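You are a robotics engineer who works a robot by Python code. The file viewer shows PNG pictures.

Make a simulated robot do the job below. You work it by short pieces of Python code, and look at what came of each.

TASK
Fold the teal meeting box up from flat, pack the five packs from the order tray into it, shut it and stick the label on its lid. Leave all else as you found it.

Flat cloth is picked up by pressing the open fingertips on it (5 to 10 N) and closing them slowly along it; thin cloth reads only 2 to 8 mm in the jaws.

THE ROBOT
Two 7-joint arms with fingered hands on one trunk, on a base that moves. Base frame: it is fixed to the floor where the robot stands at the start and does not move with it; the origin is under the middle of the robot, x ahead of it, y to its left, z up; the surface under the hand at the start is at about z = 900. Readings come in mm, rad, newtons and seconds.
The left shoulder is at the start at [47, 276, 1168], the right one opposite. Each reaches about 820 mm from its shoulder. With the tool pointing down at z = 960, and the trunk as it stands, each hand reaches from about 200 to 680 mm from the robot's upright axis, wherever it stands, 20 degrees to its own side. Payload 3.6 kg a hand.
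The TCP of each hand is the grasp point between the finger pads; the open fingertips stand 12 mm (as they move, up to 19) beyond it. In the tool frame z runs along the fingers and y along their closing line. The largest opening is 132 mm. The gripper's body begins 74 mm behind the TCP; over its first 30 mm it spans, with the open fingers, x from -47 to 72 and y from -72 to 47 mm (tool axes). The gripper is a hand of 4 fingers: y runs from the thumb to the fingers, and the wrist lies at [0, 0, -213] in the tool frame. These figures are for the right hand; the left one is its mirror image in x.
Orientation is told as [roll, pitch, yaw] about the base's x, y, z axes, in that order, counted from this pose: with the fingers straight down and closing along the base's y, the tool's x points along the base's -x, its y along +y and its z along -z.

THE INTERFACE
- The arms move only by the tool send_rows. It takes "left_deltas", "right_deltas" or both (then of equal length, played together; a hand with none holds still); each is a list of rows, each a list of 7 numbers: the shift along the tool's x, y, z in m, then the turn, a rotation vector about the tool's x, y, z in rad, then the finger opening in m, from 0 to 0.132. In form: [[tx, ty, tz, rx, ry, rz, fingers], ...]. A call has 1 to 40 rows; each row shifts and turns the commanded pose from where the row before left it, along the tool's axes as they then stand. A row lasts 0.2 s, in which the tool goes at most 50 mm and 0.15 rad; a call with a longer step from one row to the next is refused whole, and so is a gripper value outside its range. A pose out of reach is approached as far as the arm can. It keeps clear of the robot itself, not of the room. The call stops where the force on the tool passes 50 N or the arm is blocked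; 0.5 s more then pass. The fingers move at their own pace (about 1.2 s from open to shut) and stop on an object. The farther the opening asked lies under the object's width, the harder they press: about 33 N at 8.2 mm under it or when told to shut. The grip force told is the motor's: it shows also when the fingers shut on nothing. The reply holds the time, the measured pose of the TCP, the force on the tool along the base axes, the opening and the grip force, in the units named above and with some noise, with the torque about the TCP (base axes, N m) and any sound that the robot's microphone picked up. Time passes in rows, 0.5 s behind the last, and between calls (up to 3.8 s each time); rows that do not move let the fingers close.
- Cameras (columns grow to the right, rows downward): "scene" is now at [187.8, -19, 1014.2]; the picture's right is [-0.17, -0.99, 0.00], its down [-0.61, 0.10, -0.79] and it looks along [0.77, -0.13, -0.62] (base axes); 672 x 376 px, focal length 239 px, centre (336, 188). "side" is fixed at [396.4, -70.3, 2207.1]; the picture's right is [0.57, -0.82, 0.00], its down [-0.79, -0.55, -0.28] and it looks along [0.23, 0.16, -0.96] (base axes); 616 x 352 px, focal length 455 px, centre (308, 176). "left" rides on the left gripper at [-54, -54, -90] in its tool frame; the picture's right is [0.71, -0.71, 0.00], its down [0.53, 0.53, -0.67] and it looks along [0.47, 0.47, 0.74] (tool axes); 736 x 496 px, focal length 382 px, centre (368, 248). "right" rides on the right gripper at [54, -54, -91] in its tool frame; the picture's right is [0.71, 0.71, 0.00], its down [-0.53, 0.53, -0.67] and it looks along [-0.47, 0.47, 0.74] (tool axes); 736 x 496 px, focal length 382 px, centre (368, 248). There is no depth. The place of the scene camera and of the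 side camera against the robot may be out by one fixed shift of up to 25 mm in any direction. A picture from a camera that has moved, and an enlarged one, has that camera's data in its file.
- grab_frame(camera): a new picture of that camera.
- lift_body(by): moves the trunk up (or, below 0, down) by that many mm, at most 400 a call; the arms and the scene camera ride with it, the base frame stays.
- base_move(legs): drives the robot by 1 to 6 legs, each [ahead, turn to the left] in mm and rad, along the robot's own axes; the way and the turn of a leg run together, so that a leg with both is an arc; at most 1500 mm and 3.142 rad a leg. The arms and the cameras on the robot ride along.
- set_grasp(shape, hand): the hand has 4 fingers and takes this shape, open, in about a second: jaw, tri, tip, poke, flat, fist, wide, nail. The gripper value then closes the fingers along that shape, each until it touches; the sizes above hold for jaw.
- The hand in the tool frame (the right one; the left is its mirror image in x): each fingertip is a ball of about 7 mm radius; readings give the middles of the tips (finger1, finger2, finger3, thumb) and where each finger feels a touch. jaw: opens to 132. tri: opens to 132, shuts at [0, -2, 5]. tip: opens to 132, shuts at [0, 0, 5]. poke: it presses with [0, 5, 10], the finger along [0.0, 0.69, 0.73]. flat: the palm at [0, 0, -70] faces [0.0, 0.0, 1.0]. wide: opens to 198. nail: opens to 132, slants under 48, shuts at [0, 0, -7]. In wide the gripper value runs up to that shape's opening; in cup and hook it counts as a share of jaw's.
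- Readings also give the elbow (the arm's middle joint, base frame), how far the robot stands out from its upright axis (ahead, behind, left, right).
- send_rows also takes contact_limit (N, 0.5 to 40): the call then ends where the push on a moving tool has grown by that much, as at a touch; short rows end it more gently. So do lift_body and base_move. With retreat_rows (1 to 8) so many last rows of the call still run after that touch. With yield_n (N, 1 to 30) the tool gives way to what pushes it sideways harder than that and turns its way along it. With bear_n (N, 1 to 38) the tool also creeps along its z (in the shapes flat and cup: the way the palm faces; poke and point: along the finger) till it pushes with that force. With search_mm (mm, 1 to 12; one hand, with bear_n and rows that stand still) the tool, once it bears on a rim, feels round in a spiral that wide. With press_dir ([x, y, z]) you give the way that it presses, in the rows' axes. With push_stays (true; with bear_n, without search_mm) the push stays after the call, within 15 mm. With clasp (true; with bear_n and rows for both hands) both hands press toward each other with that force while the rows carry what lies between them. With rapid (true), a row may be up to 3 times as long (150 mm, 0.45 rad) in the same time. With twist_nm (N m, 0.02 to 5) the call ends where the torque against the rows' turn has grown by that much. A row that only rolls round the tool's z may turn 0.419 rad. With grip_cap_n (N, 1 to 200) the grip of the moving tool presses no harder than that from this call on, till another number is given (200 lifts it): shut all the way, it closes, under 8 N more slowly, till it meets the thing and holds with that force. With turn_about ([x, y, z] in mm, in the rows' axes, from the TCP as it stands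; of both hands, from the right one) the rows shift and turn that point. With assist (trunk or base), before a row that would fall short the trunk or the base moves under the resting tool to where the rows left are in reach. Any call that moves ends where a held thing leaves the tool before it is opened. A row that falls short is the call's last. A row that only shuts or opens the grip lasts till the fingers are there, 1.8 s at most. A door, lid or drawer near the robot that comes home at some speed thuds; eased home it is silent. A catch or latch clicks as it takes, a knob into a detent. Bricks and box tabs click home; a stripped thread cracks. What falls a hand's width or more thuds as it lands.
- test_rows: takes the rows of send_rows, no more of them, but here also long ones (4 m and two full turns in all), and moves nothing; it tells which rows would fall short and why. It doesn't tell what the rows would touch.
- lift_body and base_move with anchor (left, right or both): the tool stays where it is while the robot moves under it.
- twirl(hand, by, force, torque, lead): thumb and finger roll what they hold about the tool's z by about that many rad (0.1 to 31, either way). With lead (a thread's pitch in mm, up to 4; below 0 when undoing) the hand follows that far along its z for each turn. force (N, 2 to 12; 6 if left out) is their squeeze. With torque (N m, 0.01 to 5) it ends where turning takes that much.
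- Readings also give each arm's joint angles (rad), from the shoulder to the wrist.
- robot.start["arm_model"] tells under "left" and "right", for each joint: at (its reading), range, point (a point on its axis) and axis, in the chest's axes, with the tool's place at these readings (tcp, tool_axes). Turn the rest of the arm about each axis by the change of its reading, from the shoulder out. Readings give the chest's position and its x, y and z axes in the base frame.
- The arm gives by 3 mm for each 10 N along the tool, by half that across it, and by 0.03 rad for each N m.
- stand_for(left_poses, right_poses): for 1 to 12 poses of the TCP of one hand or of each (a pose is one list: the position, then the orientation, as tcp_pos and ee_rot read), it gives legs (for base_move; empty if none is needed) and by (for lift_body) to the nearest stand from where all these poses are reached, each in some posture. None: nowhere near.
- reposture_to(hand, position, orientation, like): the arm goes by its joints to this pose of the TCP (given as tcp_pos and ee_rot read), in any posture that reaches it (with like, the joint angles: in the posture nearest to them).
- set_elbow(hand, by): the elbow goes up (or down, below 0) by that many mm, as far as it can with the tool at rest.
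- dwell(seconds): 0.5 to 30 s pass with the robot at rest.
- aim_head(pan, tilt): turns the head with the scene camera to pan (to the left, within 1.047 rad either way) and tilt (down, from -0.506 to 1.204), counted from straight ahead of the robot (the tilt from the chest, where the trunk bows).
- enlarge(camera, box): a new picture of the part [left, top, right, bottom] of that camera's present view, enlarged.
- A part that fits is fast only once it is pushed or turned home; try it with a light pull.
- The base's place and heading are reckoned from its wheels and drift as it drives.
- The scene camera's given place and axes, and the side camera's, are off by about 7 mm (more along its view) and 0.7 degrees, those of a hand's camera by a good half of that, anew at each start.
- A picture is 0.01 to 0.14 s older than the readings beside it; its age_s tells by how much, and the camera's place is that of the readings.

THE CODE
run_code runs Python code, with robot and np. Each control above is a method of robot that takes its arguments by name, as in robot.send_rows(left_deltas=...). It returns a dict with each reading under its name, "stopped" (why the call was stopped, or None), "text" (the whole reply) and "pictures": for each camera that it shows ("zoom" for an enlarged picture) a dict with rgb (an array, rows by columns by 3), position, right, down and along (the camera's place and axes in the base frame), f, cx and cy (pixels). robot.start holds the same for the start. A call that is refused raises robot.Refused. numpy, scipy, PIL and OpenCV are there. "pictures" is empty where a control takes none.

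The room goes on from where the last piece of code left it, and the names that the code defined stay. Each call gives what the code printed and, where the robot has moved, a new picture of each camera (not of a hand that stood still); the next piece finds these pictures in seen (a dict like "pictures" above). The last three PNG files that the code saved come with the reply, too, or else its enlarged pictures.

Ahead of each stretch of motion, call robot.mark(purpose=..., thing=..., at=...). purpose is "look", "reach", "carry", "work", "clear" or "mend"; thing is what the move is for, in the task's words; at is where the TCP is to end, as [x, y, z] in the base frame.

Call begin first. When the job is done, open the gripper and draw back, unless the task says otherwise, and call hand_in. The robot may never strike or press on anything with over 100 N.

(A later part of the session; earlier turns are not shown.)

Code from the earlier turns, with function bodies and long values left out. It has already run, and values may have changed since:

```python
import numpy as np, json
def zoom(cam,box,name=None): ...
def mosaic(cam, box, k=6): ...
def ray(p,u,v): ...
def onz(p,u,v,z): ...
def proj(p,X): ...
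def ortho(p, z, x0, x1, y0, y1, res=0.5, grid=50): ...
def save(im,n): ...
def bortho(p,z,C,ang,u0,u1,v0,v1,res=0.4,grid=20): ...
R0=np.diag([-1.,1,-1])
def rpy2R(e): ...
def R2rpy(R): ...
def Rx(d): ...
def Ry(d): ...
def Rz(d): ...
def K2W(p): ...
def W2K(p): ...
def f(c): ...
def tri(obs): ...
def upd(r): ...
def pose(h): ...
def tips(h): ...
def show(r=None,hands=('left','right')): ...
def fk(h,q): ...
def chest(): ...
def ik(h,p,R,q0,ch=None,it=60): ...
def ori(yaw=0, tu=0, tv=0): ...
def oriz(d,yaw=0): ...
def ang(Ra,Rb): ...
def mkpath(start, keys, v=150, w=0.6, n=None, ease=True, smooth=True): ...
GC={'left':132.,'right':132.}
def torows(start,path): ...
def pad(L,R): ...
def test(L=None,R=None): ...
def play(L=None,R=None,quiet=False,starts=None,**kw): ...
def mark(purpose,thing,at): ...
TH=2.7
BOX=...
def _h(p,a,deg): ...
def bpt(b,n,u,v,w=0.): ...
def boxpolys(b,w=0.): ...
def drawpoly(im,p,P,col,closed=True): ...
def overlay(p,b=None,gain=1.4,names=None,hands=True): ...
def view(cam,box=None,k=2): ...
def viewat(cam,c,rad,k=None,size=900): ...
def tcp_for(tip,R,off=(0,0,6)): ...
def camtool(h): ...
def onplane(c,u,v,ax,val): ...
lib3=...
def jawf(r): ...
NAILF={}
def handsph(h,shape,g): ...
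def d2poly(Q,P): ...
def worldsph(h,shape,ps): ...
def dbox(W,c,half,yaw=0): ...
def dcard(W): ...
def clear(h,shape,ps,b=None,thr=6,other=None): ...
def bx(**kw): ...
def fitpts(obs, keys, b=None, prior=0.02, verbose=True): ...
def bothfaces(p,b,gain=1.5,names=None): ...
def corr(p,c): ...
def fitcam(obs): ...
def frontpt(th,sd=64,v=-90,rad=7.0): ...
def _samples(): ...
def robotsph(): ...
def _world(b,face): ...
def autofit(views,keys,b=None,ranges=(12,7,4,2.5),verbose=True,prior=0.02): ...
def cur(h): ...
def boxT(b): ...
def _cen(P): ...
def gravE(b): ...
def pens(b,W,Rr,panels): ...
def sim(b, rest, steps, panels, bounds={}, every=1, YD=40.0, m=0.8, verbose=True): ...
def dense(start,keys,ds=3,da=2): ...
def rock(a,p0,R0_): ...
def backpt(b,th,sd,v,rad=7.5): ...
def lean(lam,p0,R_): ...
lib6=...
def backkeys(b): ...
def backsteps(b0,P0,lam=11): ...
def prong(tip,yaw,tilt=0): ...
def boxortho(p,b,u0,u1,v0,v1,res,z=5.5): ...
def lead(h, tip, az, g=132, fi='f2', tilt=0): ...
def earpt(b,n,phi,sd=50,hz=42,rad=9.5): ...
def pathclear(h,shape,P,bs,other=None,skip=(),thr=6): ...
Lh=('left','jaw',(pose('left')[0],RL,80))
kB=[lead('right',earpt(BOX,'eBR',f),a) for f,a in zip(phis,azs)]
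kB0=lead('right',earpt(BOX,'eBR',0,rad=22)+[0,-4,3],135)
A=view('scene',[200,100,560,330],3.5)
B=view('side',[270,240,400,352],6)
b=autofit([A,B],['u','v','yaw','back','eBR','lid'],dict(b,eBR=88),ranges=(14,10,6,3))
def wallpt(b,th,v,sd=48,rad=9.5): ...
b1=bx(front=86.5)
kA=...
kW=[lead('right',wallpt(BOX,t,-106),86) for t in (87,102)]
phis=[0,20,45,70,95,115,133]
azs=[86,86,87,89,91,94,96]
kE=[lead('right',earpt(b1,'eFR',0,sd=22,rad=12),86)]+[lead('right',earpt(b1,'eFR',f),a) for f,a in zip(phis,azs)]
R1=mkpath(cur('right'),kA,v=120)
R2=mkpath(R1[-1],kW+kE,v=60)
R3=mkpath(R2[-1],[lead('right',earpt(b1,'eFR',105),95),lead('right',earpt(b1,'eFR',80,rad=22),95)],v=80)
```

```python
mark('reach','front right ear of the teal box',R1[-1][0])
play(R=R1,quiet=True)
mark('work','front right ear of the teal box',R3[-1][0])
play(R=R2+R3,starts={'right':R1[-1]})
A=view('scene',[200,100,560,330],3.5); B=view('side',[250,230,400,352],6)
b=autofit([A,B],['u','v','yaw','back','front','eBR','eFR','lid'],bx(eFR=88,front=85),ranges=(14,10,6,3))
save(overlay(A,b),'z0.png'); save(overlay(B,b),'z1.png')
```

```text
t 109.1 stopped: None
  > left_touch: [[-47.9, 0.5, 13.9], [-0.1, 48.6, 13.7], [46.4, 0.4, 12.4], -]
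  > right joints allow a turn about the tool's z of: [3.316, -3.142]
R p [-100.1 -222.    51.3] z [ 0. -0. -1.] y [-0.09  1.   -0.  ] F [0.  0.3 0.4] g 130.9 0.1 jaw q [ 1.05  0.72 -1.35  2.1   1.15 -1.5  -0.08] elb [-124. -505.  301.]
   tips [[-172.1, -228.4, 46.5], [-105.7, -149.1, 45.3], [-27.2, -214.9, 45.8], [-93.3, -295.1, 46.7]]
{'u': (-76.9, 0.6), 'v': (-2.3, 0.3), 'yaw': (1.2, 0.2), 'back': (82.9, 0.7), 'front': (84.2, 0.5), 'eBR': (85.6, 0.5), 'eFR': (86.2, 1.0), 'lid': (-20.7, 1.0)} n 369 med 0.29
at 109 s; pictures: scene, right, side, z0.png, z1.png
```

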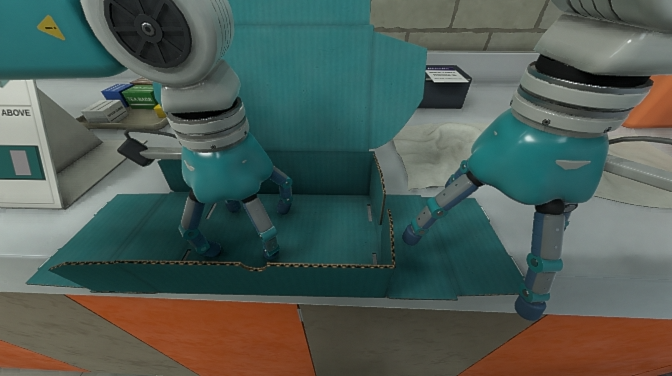

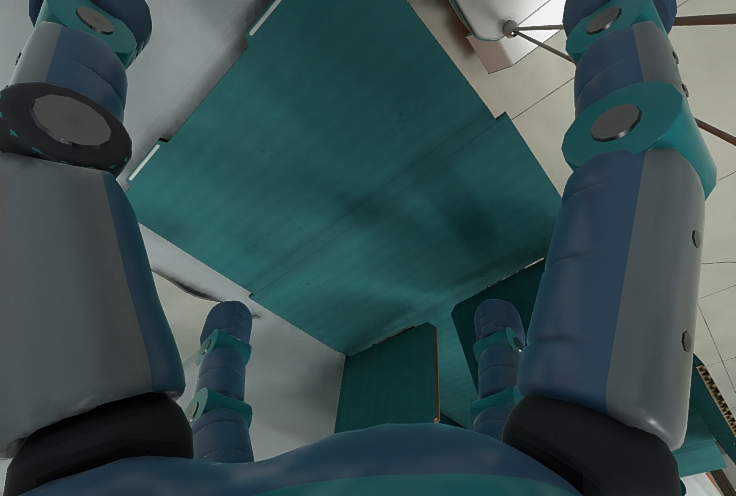

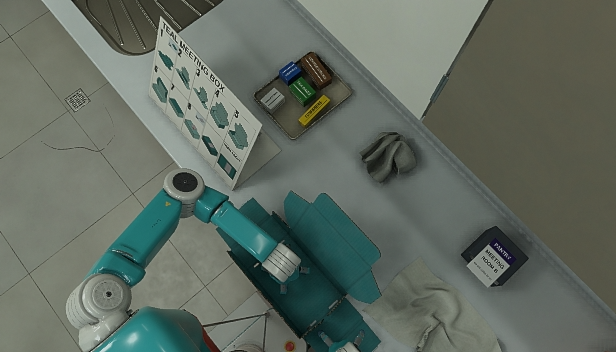

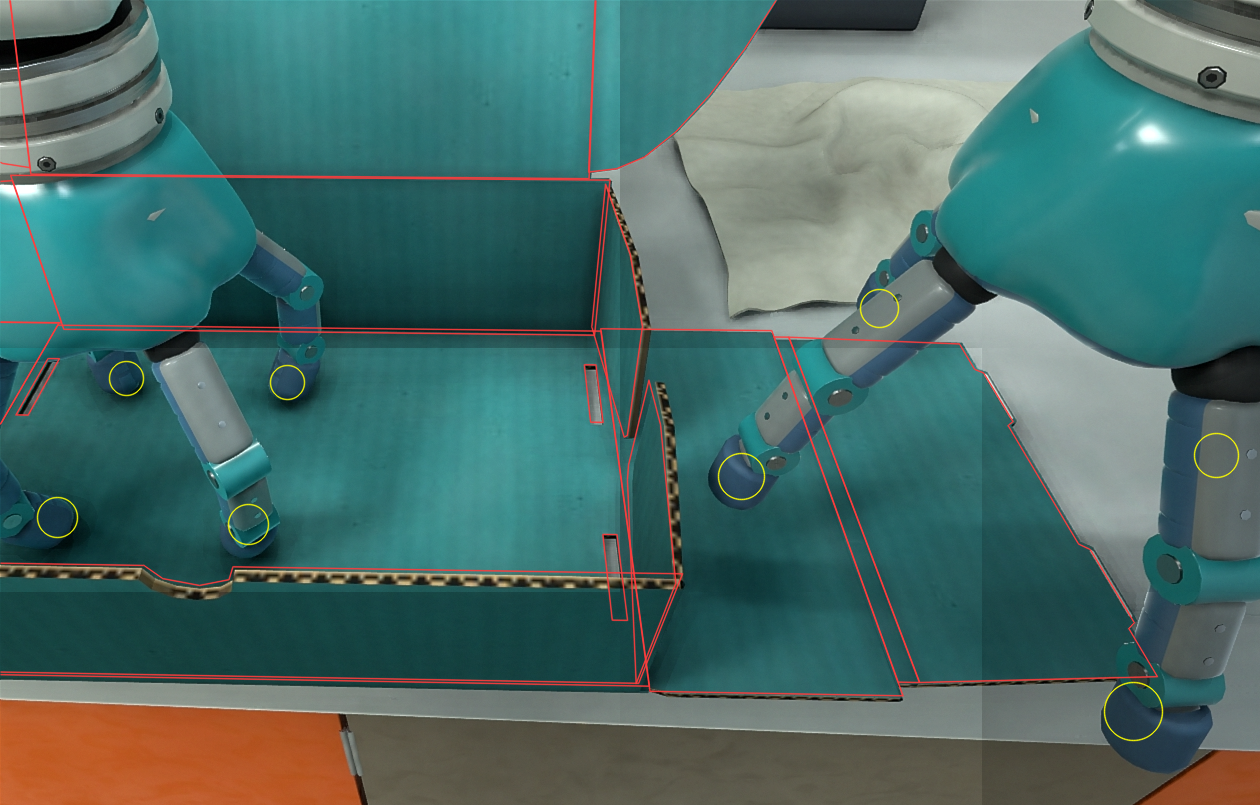

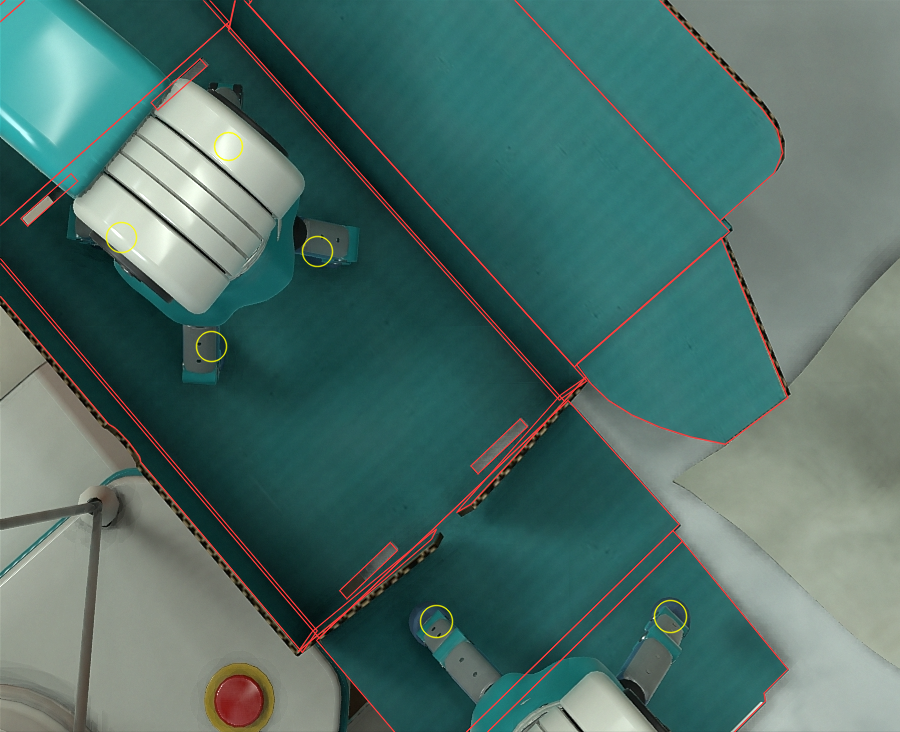

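```python
BOX.update(b); BOX['eFR']=85
def B2K(p,b=None):
    b=b or BOX; return np.array([b['u'],b['v'],0])+Rz(b['yaw'])@np.array(p,float)
def tipoff(g):
    r=min(g/2+7,103.3); return r,np.interp(r,[0,73,88,103.3],[5,5,-3,-16.3])
def lead(h,tip,az,g=132,fi='f2',tilt=0):
    m=1 if h=='right' else -1
    d={'f1':(m,0),'f2':(0,1),'f3':(-m,0),'th':(0,-1)}[fi]; w=R0@np.array([d[0],d[1],0]); a0=np.degrees(np.arctan2(w[1],w[0]))
    R=Rz(az)@Ry(-tilt)@Rz(-a0)@R0; r,z=tipoff(g)
    return (np.array(tip,float)-R@np.array([d[0]*r,d[1]*r,z]),R,g)
def pair(sg,wi,zi,g,tilt,yaw,b=None,u=0.):
    # sg=-1 right side, +1 left side; inner pair of tips at (wi outward of the base crease, zi)
    b=b or BOX; R=Rz(b['yaw'])@Rx(-sg*tilt)@ori(yaw); r,z=tipoff(g)
    inward=Rz(b['yaw'])@Rx(-sg*tilt)@np.array([0,-sg,0.])
    return (B2K([u,sg*(118.3+wi),zi],b)-inward*r/2**.5-R[:,2]*z,R,g)
def pair2(sg,I,O,yaw,b=None,u=0.):
    D=np.hypot(O[0]-I[0],O[1]-I[1]); return pair(sg,I[0],I[1],max(0,2*(D/2**.5-7)),np.degrees(np.arctan2(I[1]-O[1],O[0]-I[0])),yaw,b,u)
# yaw -45: f2 is the rear inner finger, the camera looks from the front; yaw 45: f1 is, the camera stands outside
YW=45
def sidekeys(h,sg,YW,fi,b=None):
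    b=b or BOX
    az=lambda a:-sg*a
    P=lambda u,w,z:np.array([u,B2K([0,sg*(118.3+w),0],b)[1],z])
    k0=[lead(h,P(-150,158,-20),az(38),198,fi),lead(h,P(-132,134,-24),az(38),198,fi)]
    k1=[lead(h,P(-131,133,-5),az(38),198,fi),lead(h,P(-128,130,17),az(38),198,fi),lead(h,P(-95,124,36),az(39),190,fi),lead(h,P(-50,110,60),az(41),175,fi)]
    k2=[pair(sg,84,88,160,4,YW,b),pair(sg,50,110,150,8,YW,b),pair(sg,12,122,140,12,YW,b),pair(sg,-22,122,130,16,YW,b),pair(sg,-46,107,112,20,YW,b)]
    k3=[pair2(sg,(-56,85),(15,64),YW,b),pair2(sg,(-54,59),(9,52),YW,b),pair2(sg,(-40,36),(8,35),YW,b),pair2(sg,(-26,26),(8,26),YW,b)]
    k4=[pair2(sg,(-14,24),(7.5,24),YW,b)]
    return k0,k1,k2,k3,k4
k0,k1,k2,k3,k4=sidekeys('right',-1,YW,'f1')
print([round(np.degrees(ang(a[1],c[1]))) for a,c in zip(k0+k1+k2+k3,k0[1:]+k1+k2+k3+k4)])
D=dense(k0[0],k0[1:]+k1+k2+k3+k4,ds=3)
st=[({},[('right','wide',q),Lh]) for q in D]
b,rest,log=sim(bx(sR=0.5),dict(sR=0,pR=0,iR=0),st,['sR','pR','iR'],bounds=dict(sR=(0,90),pR=(-20,100),iR=(-20,100)),every=5,YD=40)
for i in range(0,len(D),4):
    c=[x for x in clear('right','wide',D[i],log[i],other=Lh,thr=5) if x[1] not in('sR','pR','iR')]
    if c: print(i,c)
```

```text
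[0, 0, 0, 1, 2, 175, 4, 4, 4, 4, 4, 10, 5, 1, 0]
0 {'sR': (0, 0), 'pR': (-1, 0), 'iR': (-1, 0)} []
5 {'sR': (0, 0), 'pR': (0, 0), 'iR': (0, 0)} []
10 {'sR': (1, 0), 'pR': (1, 0), 'iR': (1, 0)} [('Rf1m', 'iR', 0.1)]
15 {'sR': (6, 0), 'pR': (4, 0), 'iR': (3, 0)} [('Rf1m', 'iR', 0.3)]
20 {'sR': (10, 0), 'pR': (6, 0), 'iR': (6, 0)} [('Rf1m', 'iR', 0.3)]
25 {'sR': (13, 0), 'pR': (8, 0), 'iR': (8, 0)} [('Rf1m', 'iR', 0.5)]
30 {'sR': (15, 0), 'pR': (10, 0), 'iR': (9, 0)} [('Rf1m', 'iR', 0.4)]
35 {'sR': (17, 0), 'pR': (11, 0), 'iR': (10, 0)} [('Rf1m', 'iR', 0.4)]
40 {'sR': (19, 0), 'pR': (12, 0), 'iR': (11, 0)} [('Rf1m', 'iR', 0.5)]
45 {'sR': (20, 0), 'pR': (13, 0), 'iR': (12, 0)} [('Rf1m', 'iR', 0.6)]
50 {'sR': (21, 0), 'pR': (15, 0), 'iR': (14, 0)} [('Rf1m', 'iR', 0.6)]
55 {'sR': (24, 0), 'pR': (15, 0), 'iR': (14, 0)} [('Rf1m', 'iR', 0.2), ('Rf1m', 'iR', 0.4)]
60 {'sR': (23, 0), 'pR': (15, 0), 'iR': (14, 0)} [('Rf1m', 'iR', 0.3), ('Rf1m', 'iR', 0.3)]
65 {'sR': (20, 0), 'pR': (15, 0), 'iR': (14, 0)} [('Rf1m', 'iR', 0.5), ('Rf1m', 'iR', 0.1)]
70 {'sR': (16, 0), 'pR': (12, 0), 'iR': (12, 0)} [('Rf1d', 'iR', 0.6)]
75 {'sR': (0, 0), 'pR': (-1, 0), 'iR': (-1, 0)} []
80 {'sR': (0, 0), 'pR': (-1, 0), 'iR': (-1, 0)} []
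85 {'sR': (0, 0), 'pR': (-1, 0), 'iR': (-1, 0)} []
90 {'sR': (0, 0), 'pR': (-1, 0), 'iR': (-1, 0)} []
95 {'sR': (0, 0), 'pR': (-1, 0), 'iR': (-1, 0)} []
100 {'sR': (0, 0), 'pR': (-1, 0), 'iR': (-1, 0)} []
105 {'sR': (0, 0), 'pR': (-1, 0), 'iR': (-1, 0)} []
110 {'sR': (0, 0), 'pR': (-1, 0), 'iR': (-1, 0)} []
115 {'sR': (0, 0), 'pR': (-1, 0), 'iR': (-1, 0)} []
120 {'sR': (0, 0), 'pR': (-1, 0), 'iR': (-1, 0)} []
125 {'sR': (0, 0), 'pR': (-1, 0), 'iR': (-1, 0)} []
130 {'sR': (0, 0), 'pR': (-1, 0), 'iR': (-1, 0)} []
135 {'sR': (0, 0), 'pR': (-1, 0), 'iR': (-1, 0)} []
140 {'sR': (0, 0), 'pR': (-1, 0), 'iR': (-1, 0)} []
145 {'sR': (0, 0), 'pR': (-1, 0), 'iR': (-1, 0)} []
150 {'sR': (0, 0), 'pR': (-1, 0), 'iR': (-1, 0)} []
155 {'sR': (0, 0), 'pR': (-1, 0), 'iR': (-1, 0)} []
160 {'sR': (0, 0), 'pR': (-1, 0), 'iR': (-1, 0)} []
165 {'sR': (0, 0), 'pR': (-1, 0), 'iR': (-1, 0)} []
170 {'sR': (0, 0), 'pR': (-1, 0), 'iR': (-1, 0)} []
175 {'sR': (0, 0), 'pR': (-1, 0), 'iR': (-1, 0)} []
180 {'sR': (0, 0), 'pR': (-1, 0), 'iR': (-1, 0)} []
185 {'sR': (0, 0), 'pR': (-1, 0), 'iR': (-1, 0)} []
190 {'sR': (0, 0), 'pR': (-1, 0), 'iR': (-1, 0)} []
195 {'sR': (0, 0), 'pR': (-1, 0), 'iR': (-1, 0)} []
200 {'sR': (0, 0), 'pR': (-1, 0), 'iR': (-1, 0)} []
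205 {'sR': (0, 0), 'pR': (-1, 0), 'iR': (-1, 0)} []
210 {'sR': (0, 0), 'pR': (-1, 0), 'iR': (-1, 0)} []
215 {'sR': (0, 0), 'pR': (-1, 0), 'iR': (-1, 0)} []
220 {'sR': (0, 0), 'pR': (-1, 0), 'iR': (-1, 0)} []
225 {'sR': (0, 0), 'pR': (-1, 0), 'iR': (-1, 0)} []
226 {'sR': (0, 0), 'pR': (-1, 0), 'iR': (-1, 0)} []
8 [('f1T', 'counter', 0.1)]
12 [('f1T', 'counter', -0.9)]
16 [('f1T', 'counter', -1.5)]
20 [('f1T', 'counter', 4.3)]
208 [('f1T', 'eFR', 2.6), ('thT', 'eBR', 3.0)]
212 [('f1T', 'eFR', -1.5), ('thT', 'eBR', -1.0)]
216 [('f1T', 'eFR', -3.9), ('thT', 'eBR', -3.4)]
220 [('f1T', 'eFR', -3.7), ('thT', 'eBR', -3.2)]
224 [('f1T', 'eFR', -4.3), ('thT', 'eBR', -3.7)]
at 109 s; pictures: none, as the robot has not moved
```

```python
lib3=lib3.replace('-122-W','-117.7-W'); _nf=NAILF['f']; exec(lib3); NAILF['f']=_nf
lib6=lib6.replace("YD=40.,m=0.8","YD=58.,m=0.85").replace("0.08*(x-x0)]","np.sign(x-x0)*np.sqrt(2*k*17*(np.sqrt((x-x0)**2+0.04)-0.2)+1e-12)]")
exec(lib6)
def sidekeys(h,sg,YW,fi,b=None):
    b=b or BOX
    az=lambda a:-sg*a
    P=lambda u,w,z:np.array([u,B2K([0,sg*(118.3+w),0],b)[1],z])
    k0=[lead(h,P(-152,156,-20),az(38),198,fi),lead(h,P(-133,132,-25),az(38),198,fi)]
    k1=[lead(h,P(-132,130,-5),az(38),198,fi),lead(h,P(-130,124,18),az(38),198,fi),lead(h,P(-98,112,34),az(39),192,fi),lead(h,P(-55,92,52),az(41),180,fi)]
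    k2=[pair(sg,64,70,160,3,YW,b),pair(sg,36,86,150,6,YW,b),pair(sg,10,100,140,10,YW,b),pair(sg,-18,110,130,15,YW,b),pair(sg,-44,103,112,20,YW,b)]
    k3=[pair2(sg,(-55,85),(15,64),YW,b),pair2(sg,(-54,59),(9,52),YW,b),pair2(sg,(-40,36),(8,35),YW,b),pair2(sg,(-26,26),(8,26),YW,b)]
    k4=[pair2(sg,(-14,24),(7.5,24),YW,b)]
    return k0,k1,k2,k3,k4
k0,k1,k2,k3,k4=sidekeys('right',-1,YW,'f3')
D=dense(k0[0],k0[1:]+k1+k2+k3+k4,ds=2.5)
st=[({},[('right','wide',q),Lh]) for q in D]
b,rest,log=sim(bx(sR=0.5),dict(sR=0,pR=0,iR=0),st,['sR','pR','iR'],bounds=dict(sR=(0,90),pR=(-20,100),iR=(-20,100)),every=6)
for i in range(0,len(D),4):
    c=[x for x in clear('right','wide',D[i],log[i],other=Lh,thr=5) if x[1] not in('sR','pR','iR')]
    if c: print(i,c)
```

```text
0 {'sR': (0, 0), 'pR': (0, 0), 'iR': (0, 0)} []
6 {'sR': (0, 0), 'pR': (0, 0), 'iR': (0, 0)} []
12 {'sR': (1, 0), 'pR': (0, 0), 'iR': (0, 0)} [('Rf3m', 'iR', 0.2)]
18 {'sR': (7, 0), 'pR': (1, 0), 'iR': (1, 0)} [('Rf3m', 'iR', 0.7)]
24 {'sR': (12, 0), 'pR': (3, 0), 'iR': (2, 0)} [('Rf3m', 'iR', 0.7)]
30 {'sR': (17, 0), 'pR': (4, 0), 'iR': (4, 0)} [('Rf3m', 'iR', 0.7)]
36 {'sR': (21, 0), 'pR': (6, 0), 'iR': (5, 0)} [('Rf3m', 'iR', 0.6)]
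42 {'sR': (23, 0), 'pR': (8, 0), 'iR': (7, 0)} [('Rf3p', 'iR', 0.7)]
48 {'sR': (24, 0), 'pR': (9, 0), 'iR': (8, 0)} [('Rf3p', 'iR', 0.6)]
54 {'sR': (26, 0), 'pR': (10, 0), 'iR': (9, 0)} [('Rf3p', 'iR', 0.7)]
60 {'sR': (28, 0), 'pR': (12, 0), 'iR': (10, 0)} [('Rf3m', 'iR', 0.8)]
66 {'sR': (30, 0), 'pR': (13, 0), 'iR': (11, 0)} [('Rf3m', 'iR', 0.8)]
72 {'sR': (32, 0), 'pR': (14, 0), 'iR': (12, 0)} [('Rf3m', 'iR', 0.9)]
78 {'sR': (36, 0), 'pR': (16, 0), 'iR': (14, 0)} [('Rf2m', 'iR', 1.3)]
84 {'sR': (40, 0), 'pR': (16, 0), 'iR': (14, 0)} [('Rf2d', 'iR', 1.4)]
90 {'sR': (43, 0), 'pR': (17, 0), 'iR': (15, 0)} [('Rf2d', 'iR', 1.2), ('Rf2d', 'iR', 0.3)]
96 {'sR': (47, 0), 'pR': (17, 0), 'iR': (15, 0)} [('Rf2d', 'iR', 0.2), ('Rf2d', 'iR', 0.1), ('Rf2d', 'iR', 0.1), ('Rf2d', 'iR', 0.1), ('Rf2d', 'iR', 0.1), ('Rf2d', 'iR', 0.1), ('Rf3d', 'iR', 0.2), ('Rf3d', 'iR', 0.1), ('Rf3d', 'iR', 0.1), ('Rf3d', 'iR', 0.1), ('Rf3d', 'iR', 0.1), ('Rf3d', 'iR', 0.1)]
102 {'sR': (55, 0), 'pR': (17, 0), 'iR': (15, 0)} [('Rf2T', 'iR', 1.1), ('Rf3T', 'iR', 1.1)]
108 {'sR': (65, 7), 'pR': (17, 0), 'iR': (14, 0)} [('Rf2T', 'iR', 1.1), ('Rf3T', 'iR', 1.1)]
114 {'sR': (72, 14), 'pR': (17, 0), 'iR': (14, 0)} [('Rf2T', 'iR', 1.1), ('Rf3T', 'iR', 1.1)]
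120 {'sR': (79, 21), 'pR': (17, 0), 'iR': (14, 0)} [('Rf2T', 'iR', 1.0), ('Rf3T', 'iR', 1.0)]
126 {'sR': (85, 27), 'pR': (18, 0), 'iR': (14, 0)} [('Rf2T', 'iR', 1.0), ('Rf3T', 'iR', 1.0)]
132 {'sR': (90, 32), 'pR': (19, 0), 'iR': (15, 0)} [('Rf2T', 'iR', 1.2), ('Rf3T', 'iR', 1.2)]
138 {'sR': (90, 32), 'pR': (27, 0), 'iR': (21, 0)} [('Rf2T', 'iR', 1.3), ('Rf3T', 'iR', 1.3)]
144 {'sR': (90, 32), 'pR': (33, 0), 'iR': (27, 0)} [('Rf2T', 'iR', 1.3), ('Rf3T', 'iR', 1.3)]
150 {'sR': (90, 32), 'pR': (39, 0), 'iR': (33, 0)} [('Rf2T', 'iR', 1.2), ('Rf3T', 'iR', 1.2)]
156 {'sR': (90, 32), 'pR': (47, 0), 'iR': (40, 0)} [('Rf2T', 'iR', 1.3), ('Rf3T', 'iR', 1.3)]
162 {'sR': (90, 32), 'pR': (56, 0), 'iR': (50, 0)} [('Rf2T', 'iR', 1.5), ('Rf3T', 'iR', 1.5)]
168 {'sR': (90, 32), 'pR': (68, 10), 'iR': (58, 0)} [('Rf1T', 'sR', 7.3), ('RthT', 'sR', 7.3), ('Rf2T', 'iR', 1.5), ('Rf3T', 'iR', 1.5)]
174 {'sR': (90, 32), 'pR': (80, 22), 'iR': (67, 9)} [('Rf1d', 'sR', 0.7), ('Rf1T', 'sR', 8.8), ('Rthd', 'sR', 0.7), ('RthT', 'sR', 8.8), ('Rf2T', 'iR', 1.5), ('Rf3T', 'iR', 1.5)]
180 {'sR': (90, 32), 'pR': (92, 34), 'iR': (78, 20)} [('Rf1T', 'sR', 10.0), ('RthT', 'sR', 10.0), ('Rf2T', 'iR', 1.6), ('Rf3T', 'iR', 1.6)]
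182 {'sR': (90, 32), 'pR': (98, 40), 'iR': (83, 25)} [('Rf1d', 'sR', 0.1), ('Rf1T', 'sR', 12.2), ('Rthd', 'sR', 0.1), ('RthT', 'sR', 12.2), ('Rf2T', 'iR', 1.7), ('Rf3T', 'iR', 1.7)]
12 [('f3T', 'counter', 4.8)]
16 [('f3T', 'counter', 4.3)]
20 [('f3T', 'counter', 3.8)]
160 [('f1T', 'eFR', 2.9), ('thT', 'eBR', 3.3)]
164 [('f1T', 'eFR', -0.7), ('thT', 'eBR', -0.3)]
168 [('f1T', 'eFR', -3.3), ('thT', 'eBR', -2.8)]
172 [('f1T', 'eFR', -4.0), ('thT', 'eBR', -3.5)]
176 [('f1T', 'eFR', -4.2), ('thT', 'eBR', -3.7)]
180 [('f1T', 'eFR', -4.6), ('thT', 'eBR', -4.0)]
at 109 s; pictures: none, as the robot has not moved
```

```python
Rk=k0[0][1]
R1=mkpath(cur('right'),[([-135,-262,54],ori(18),132),([-190,-305,48],ori(32),132)],v=110)
pathclear('right','jaw',R1,BOX,Lh)
R2=mkpath((R1[-1][0],R1[-1][1],198),[(k0[0][0]+[-4,-3,42],Rk,198),k0[0],k0[1]],v=80)
pathclear('right','wide',R2,BOX,Lh)
R3=mkpath(R2[-1],k1+k2,v=70)
r=test(R=[(p,R,min(g,132)) for p,R,g in R1+R2+R3])
if 'every row' in r['text']:
    mark('reach','right side of the teal box',R2[-1][0])
    play(R=R1,quiet=True)
    upd(robot.set_grasp(shape='wide',hand='right')); GC['right']=198
    R2=mkpath(cur('right'),[(k0[0][0]+[-4,-3,42],Rk,198),k0[0],k0[1]],v=80)
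    play(R=R2)
    A=view('scene',[380,180,672,376],4); save(overlay(A),'z0.png')
```

```text
6 [-236. -342.  -19.] [('f3T', 'iR', 2.9)]
9 [-220. -324.  -41.] [('f3m', 'iR', 2.6)]
10 [-214. -316.  -41.] [('f3m', 'iR', -2.0), ('f3T', 'counter', 4.9)]
TEST right hand would fall short: row 9 (row 9: joint 4, 6 at its end (1 is at the shoulder); short by 18.0 mm and 0.017 rad; another posture of the arm reaches the last pose; with assist the robot looks for a place from which the rows are in reach)
right fingertips at the last pose, as now bent (base frame): [[321.0, -144.0, 972.0], [343.0, -50.0, 1007.0], [443.0, -73.0, 1007.0], [422.0, -167.0, 972.0]]
at 109 s; pictures: scene, side
```

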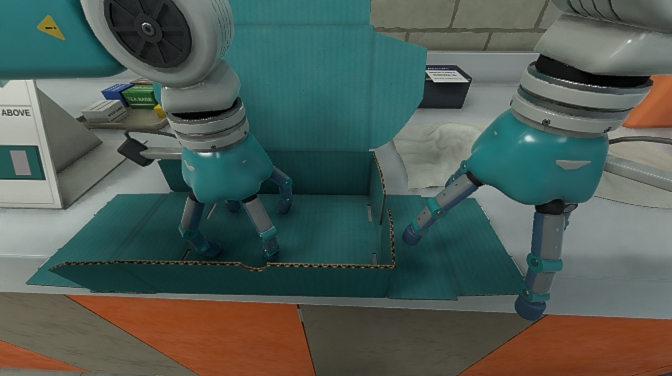

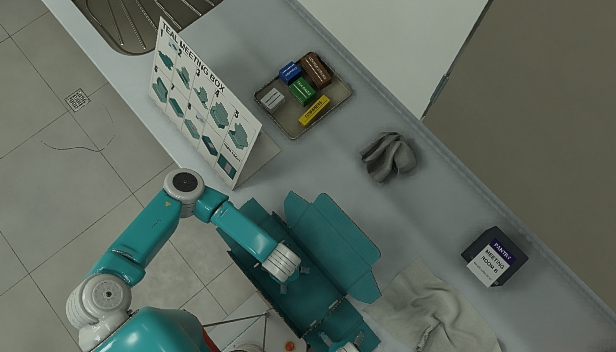

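```python
PR_=lambda u,w,z:np.array([u,B2K([0,-(118.3+w),0])[1],z])
kin=[lead('right',PR_(-122,168,40),41,198,'f3'),lead('right',PR_(-134,172,12),41,198,'f3'),lead('right',PR_(-135,166,-16),40,198,'f3'),lead('right',PR_(-134,134,-27),39,198,'f3')]
R1=mkpath(cur('right'),[([-130,-275,52],ori(20),132),([-172,-335,38],ori(38),132)],v=110)
pathclear('right','jaw',R1,BOX,Lh)
R2=mkpath((R1[-1][0],R1[-1][1],198),kin,v=70)
pathclear('right','wide',[(R1[-1][0],R1[-1][1],198)]+R2,BOX,Lh)
R3=mkpath(R2[-1],k1+k2,v=70)
r=test(R=[(p,R,min(g,132)) for p,R,g in R1+R2+R3])
if 'every row' in r['text']:
    mark('reach','right side of the teal box',R2[-1][0])
    play(R=R1,quiet=True)
    upd(robot.set_grasp(shape='wide',hand='right')); GC['right']=198
    R2=mkpath(cur('right'),kin,v=70)
    play(R=R2)
    A=view('scene',[380,180,672,376],4); save(overlay(A),'z0.png')
```

```text
9 [-214. -343.  -39.] [('f3d', 'iR', 4.6)]
10 [-214. -328.  -43.] [('f3m', 'iR', 0.3)]
11 [-214. -320.  -43.] [('f3m', 'iR', -0.0), ('f3T', 'counter', 5.9)]
TEST every row is in reach
right fingertips at the last pose, as now bent (base frame): [[321.0, -145.0, 972.0], [343.0, -50.0, 1007.0], [444.0, -73.0, 1007.0], [422.0, -168.0, 972.0]]
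t 114.8 stopped: None
  > left_touch: [[-48.1, 0.3, 12.5], [-1.4, 47.6, 12.9], [47.8, 0.0, 13.0], -]
  > right joints allow a turn about the tool's z of: [5.236, -3.316]
R p [-215.  -321.8  -43.5] z [-0.01 -0.01 -1.  ] y [-0.63  0.77 -0.  ] F [-0.5 -0.  -0.2] g 190.6 0.1 wide q [ 0.74  0.98 -1.6   2.32  0.7  -1.31 -0.61] elb [-214. -591.  267.]
   tips [[-293.8, -385.7, -26.6], [-281.1, -240.5, -26.6], [-134.7, -255.3, -27.2], [-151.3, -399.4, -28.4]]
at 116 s; pictures: scene, right, side, z0.png
```

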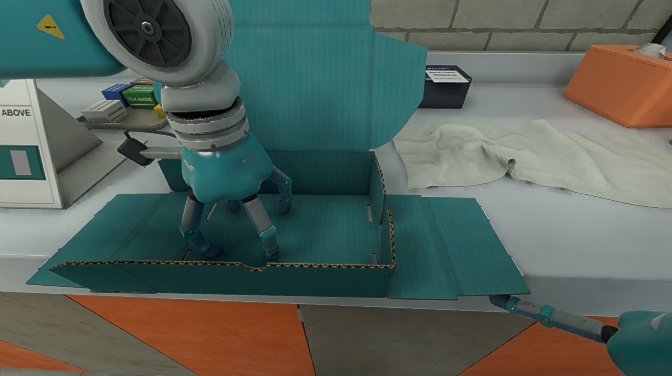

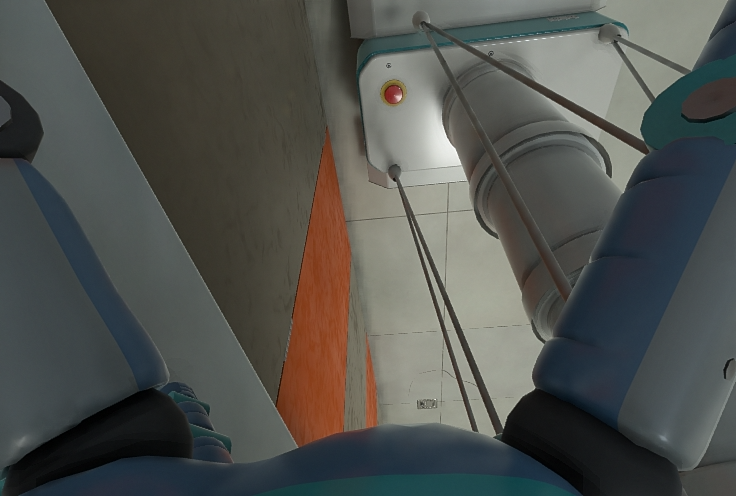

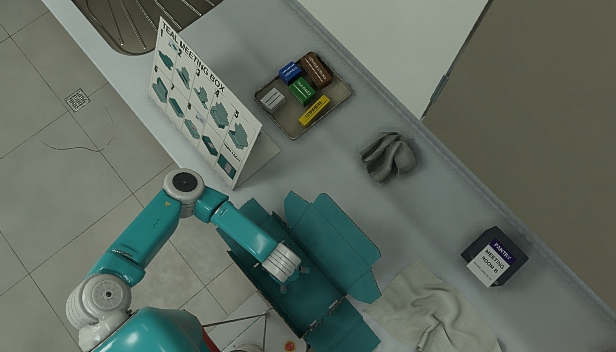

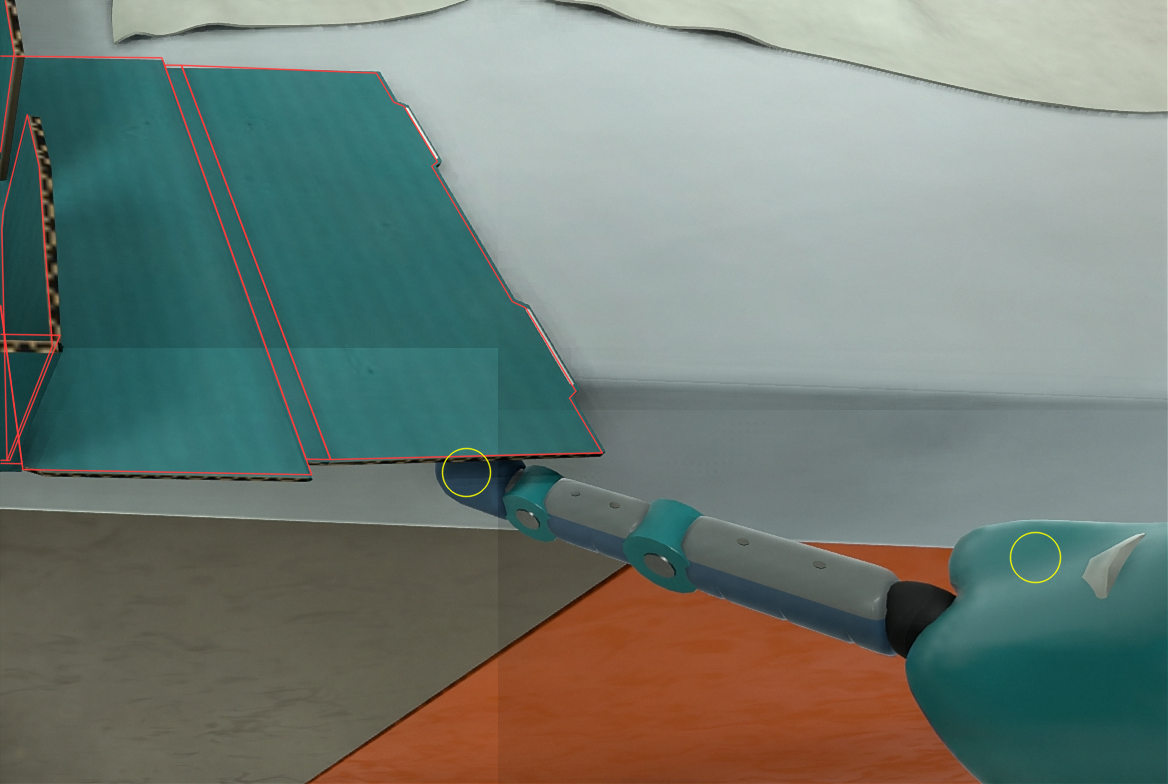

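```python
k1=[lead('right',PR_(-132,130,-5),39,198,'f3'),lead('right',PR_(-130,124,18),39,198,'f3'),lead('right',PR_(-98,112,34),39,192,'f3'),lead('right',PR_(-55,92,52),41,180,'f3')]
R3=mkpath(cur('right'),k1,v=65)
mark('work','right side of the teal box',k4[0][0])
play(R=R3)
A=view('scene',[250,100,672,376],3); B=view('side',[250,230,400,352],5)
b=autofit([A,B],['u','v','yaw','sR','pR','iR'],bx(sR=31,pR=12,iR=11),ranges=(20,14,10,6,3))
save(overlay(A,b),'z0.png')
```

```text
t 118.8 stopped: None
  > left_touch: [[-47.3, 0.8, 12.4], [-0.9, 48.4, 13.6], [48.5, 0.3, 12.7], -]
  > right_touch: [-, -, [-58.8, 4.8, -58.8], -]
  > right joints allow a turn about the tool's z of: [4.014, -2.967]
R p [-127.8 -275.5   42.4] z [ 0.    0.01 -1.  ] y [-0.65  0.76  0.01] F [-0.4 -0.7 -0.8] g 172.9 0.1 wide q [ 1.    0.92 -1.41  2.26  1.09 -1.41 -0.71] elb [-154. -559.  313.]
   tips [[-194.7, -332.6, 45.9], [-182.3, -211.5, 42.6], [-59.7, -217.8, 47.9], [-67.6, -345.4, 49.7]]
{'u': (-76.8, 0.3), 'v': (-2.1, 0.2), 'yaw': (1.1, 0.1), 'sR': (31.8, 0.9), 'pR': (11.1, 15.2), 'iR': (10.8, 15.3)} n 382 med 0.21
at 119 s; pictures: scene, right, side, z0.png
```

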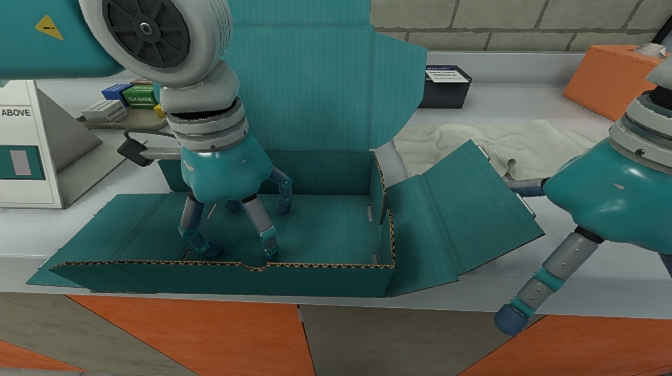

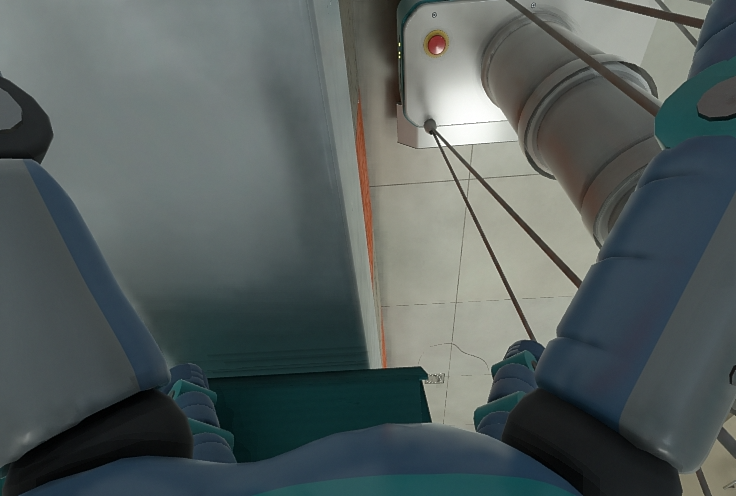

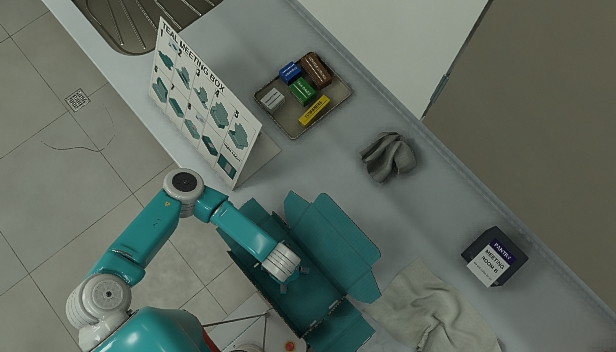

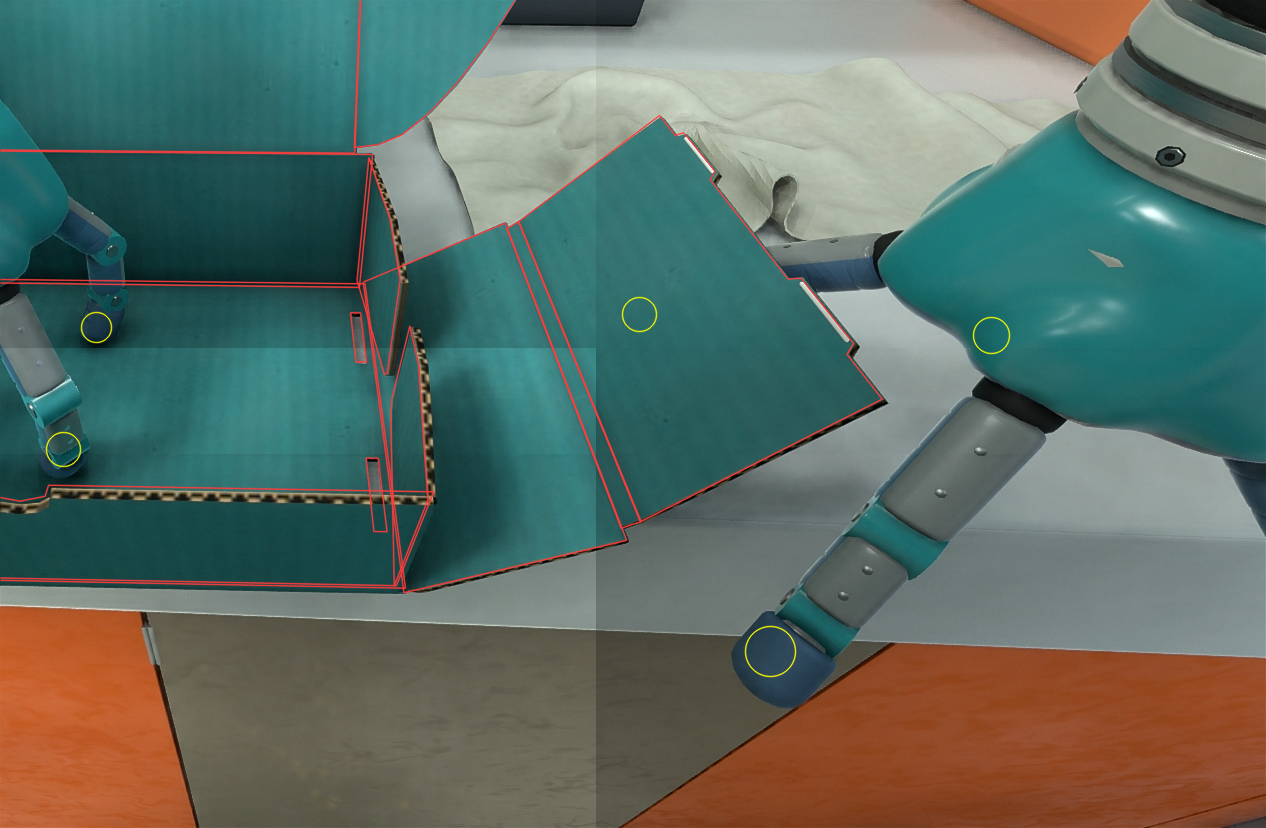

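```python
BOX.update(b)
kk=[lead('right',PR_(-36,88,56),49,172,'f3'),lead('right',PR_(-20,78,63),49,162,'f3'),pair(-1,58,74,150,3,YW)]+[pair(-1,36,86,144,6,YW),pair(-1,10,100,136,10,YW),pair(-1,-18,110,128,15,YW),pair(-1,-44,103,112,20,YW),k3[0]]
D=dense(cur('right'),kk,ds=2.5)
b,rest,log=sim(BOX,dict(sR=0,pR=0,iR=0),[({},[('right','wide',q),Lh]) for q in D],['sR','pR','iR'],bounds=dict(sR=(0,90),pR=(-20,100),iR=(-20,100)),every=8)
R3=mkpath(cur('right'),kk,v=60)
r=test(R=R3)
play(R=R3+[R3[-1]])
A=view('scene',[250,100,560,376],4); B=view('side',[250,230,400,352],5)
b=autofit([A,B],['u','v','yaw','sR','pR','iR','front','back'],b,ranges=(14,10,6,3))
save(overlay(A,b),'z0.png')
C_=view('left',[200,250,560,470],4); save(overlay(C_,b),'z1.png')
```

```text
0 {'sR': (32, 0), 'pR': (11, 0), 'iR': (11, 0)} [('Rf3m', 'iR', 0.9)]
8 {'sR': (33, 0), 'pR': (12, 0), 'iR': (12, 0)} [('Rf3m', 'iR', 0.8)]
16 {'sR': (35, 0), 'pR': (14, 0), 'iR': (13, 0)} [('Rf3m', 'iR', 0.9)]
24 {'sR': (40, 0), 'pR': (15, 0), 'iR': (14, 0)} [('Rf3d', 'iR', 1.3)]
32 {'sR': (49, 0), 'pR': (16, 0), 'iR': (15, 0)} [('Rf3d', 'iR', 1.6)]
40 {'sR': (60, 2), 'pR': (17, 0), 'iR': (15, 0)} [('Rf2T', 'iR', 1.1), ('Rf3T', 'iR', 1.1)]
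48 {'sR': (71, 13), 'pR': (17, 0), 'iR': (14, 0)} [('Rf2T', 'iR', 1.1), ('Rf3T', 'iR', 1.1)]
56 {'sR': (80, 22), 'pR': (17, 0), 'iR': (14, 0)} [('Rf2T', 'iR', 1.0), ('Rf3T', 'iR', 1.0)]
64 {'sR': (88, 30), 'pR': (17, 0), 'iR': (14, 0)} [('Rf2T', 'iR', 0.9), ('Rf3T', 'iR', 0.9)]
72 {'sR': (90, 32), 'pR': (26, 0), 'iR': (20, 0)} [('Rf2T', 'iR', 1.3), ('Rf3T', 'iR', 1.3)]
80 {'sR': (90, 32), 'pR': (35, 0), 'iR': (29, 0)} [('Rf2T', 'iR', 1.3), ('Rf3T', 'iR', 1.3)]
88 {'sR': (90, 32), 'pR': (44, 0), 'iR': (38, 0)} [('Rf2T', 'iR', 1.2), ('Rf3T', 'iR', 1.3)]
93 {'sR': (90, 32), 'pR': (50, 0), 'iR': (44, 0)} [('Rf2T', 'iR', 1.4), ('Rf3T', 'iR', 1.3)]
TEST every row is in reach
right fingertips at the last pose, as now bent (base frame): [[306.0, -143.0, 968.0], [336.0, -18.0, 1001.0], [469.0, -45.0, 1011.0], [437.0, -174.0, 970.0]]
t 123.8 stopped: None
  > left_touch: [[-47.7, 0.1, 12.7], [1.9, 48.2, 13.0], [48.2, 0.8, 12.9], -]
  > right_touch: [-, [4.1, 54.8, 12.2], [-54.3, -4.0, 11.6], -]
  > right joints allow a turn about the tool's z of: [4.363, -2.269]
R p [ -75.3 -101.9   78.5] z [-0.    0.29 -0.96] y [-0.72  0.66  0.2 ] F [ 0.9 -0.3  1.7] g 89.9 0.1 wide q [ 1.12  0.54 -1.31  1.92  1.2  -1.26 -0.81] elb [-100. -448.  304.]
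   tips [[-111.2, -135.8, 63.1], [-113.6, -65.7, 84.4], [-39.4, -64.2, 84.7], [-38.7, -133.8, 62.6]]
{'u': (-75.9, 1.1), 'v': (-1.8, 0.6), 'yaw': (1.1, 0.2), 'sR': (89.0, 0.6), 'pR': (93.8, 22.3), 'iR': (-1.2, 24.3), 'front': (83.4, 0.9), 'back': (83.7, 0.3)} n 195 med 0.24
at 124 s; pictures: scene, right, side, z0.png, z1.png
```

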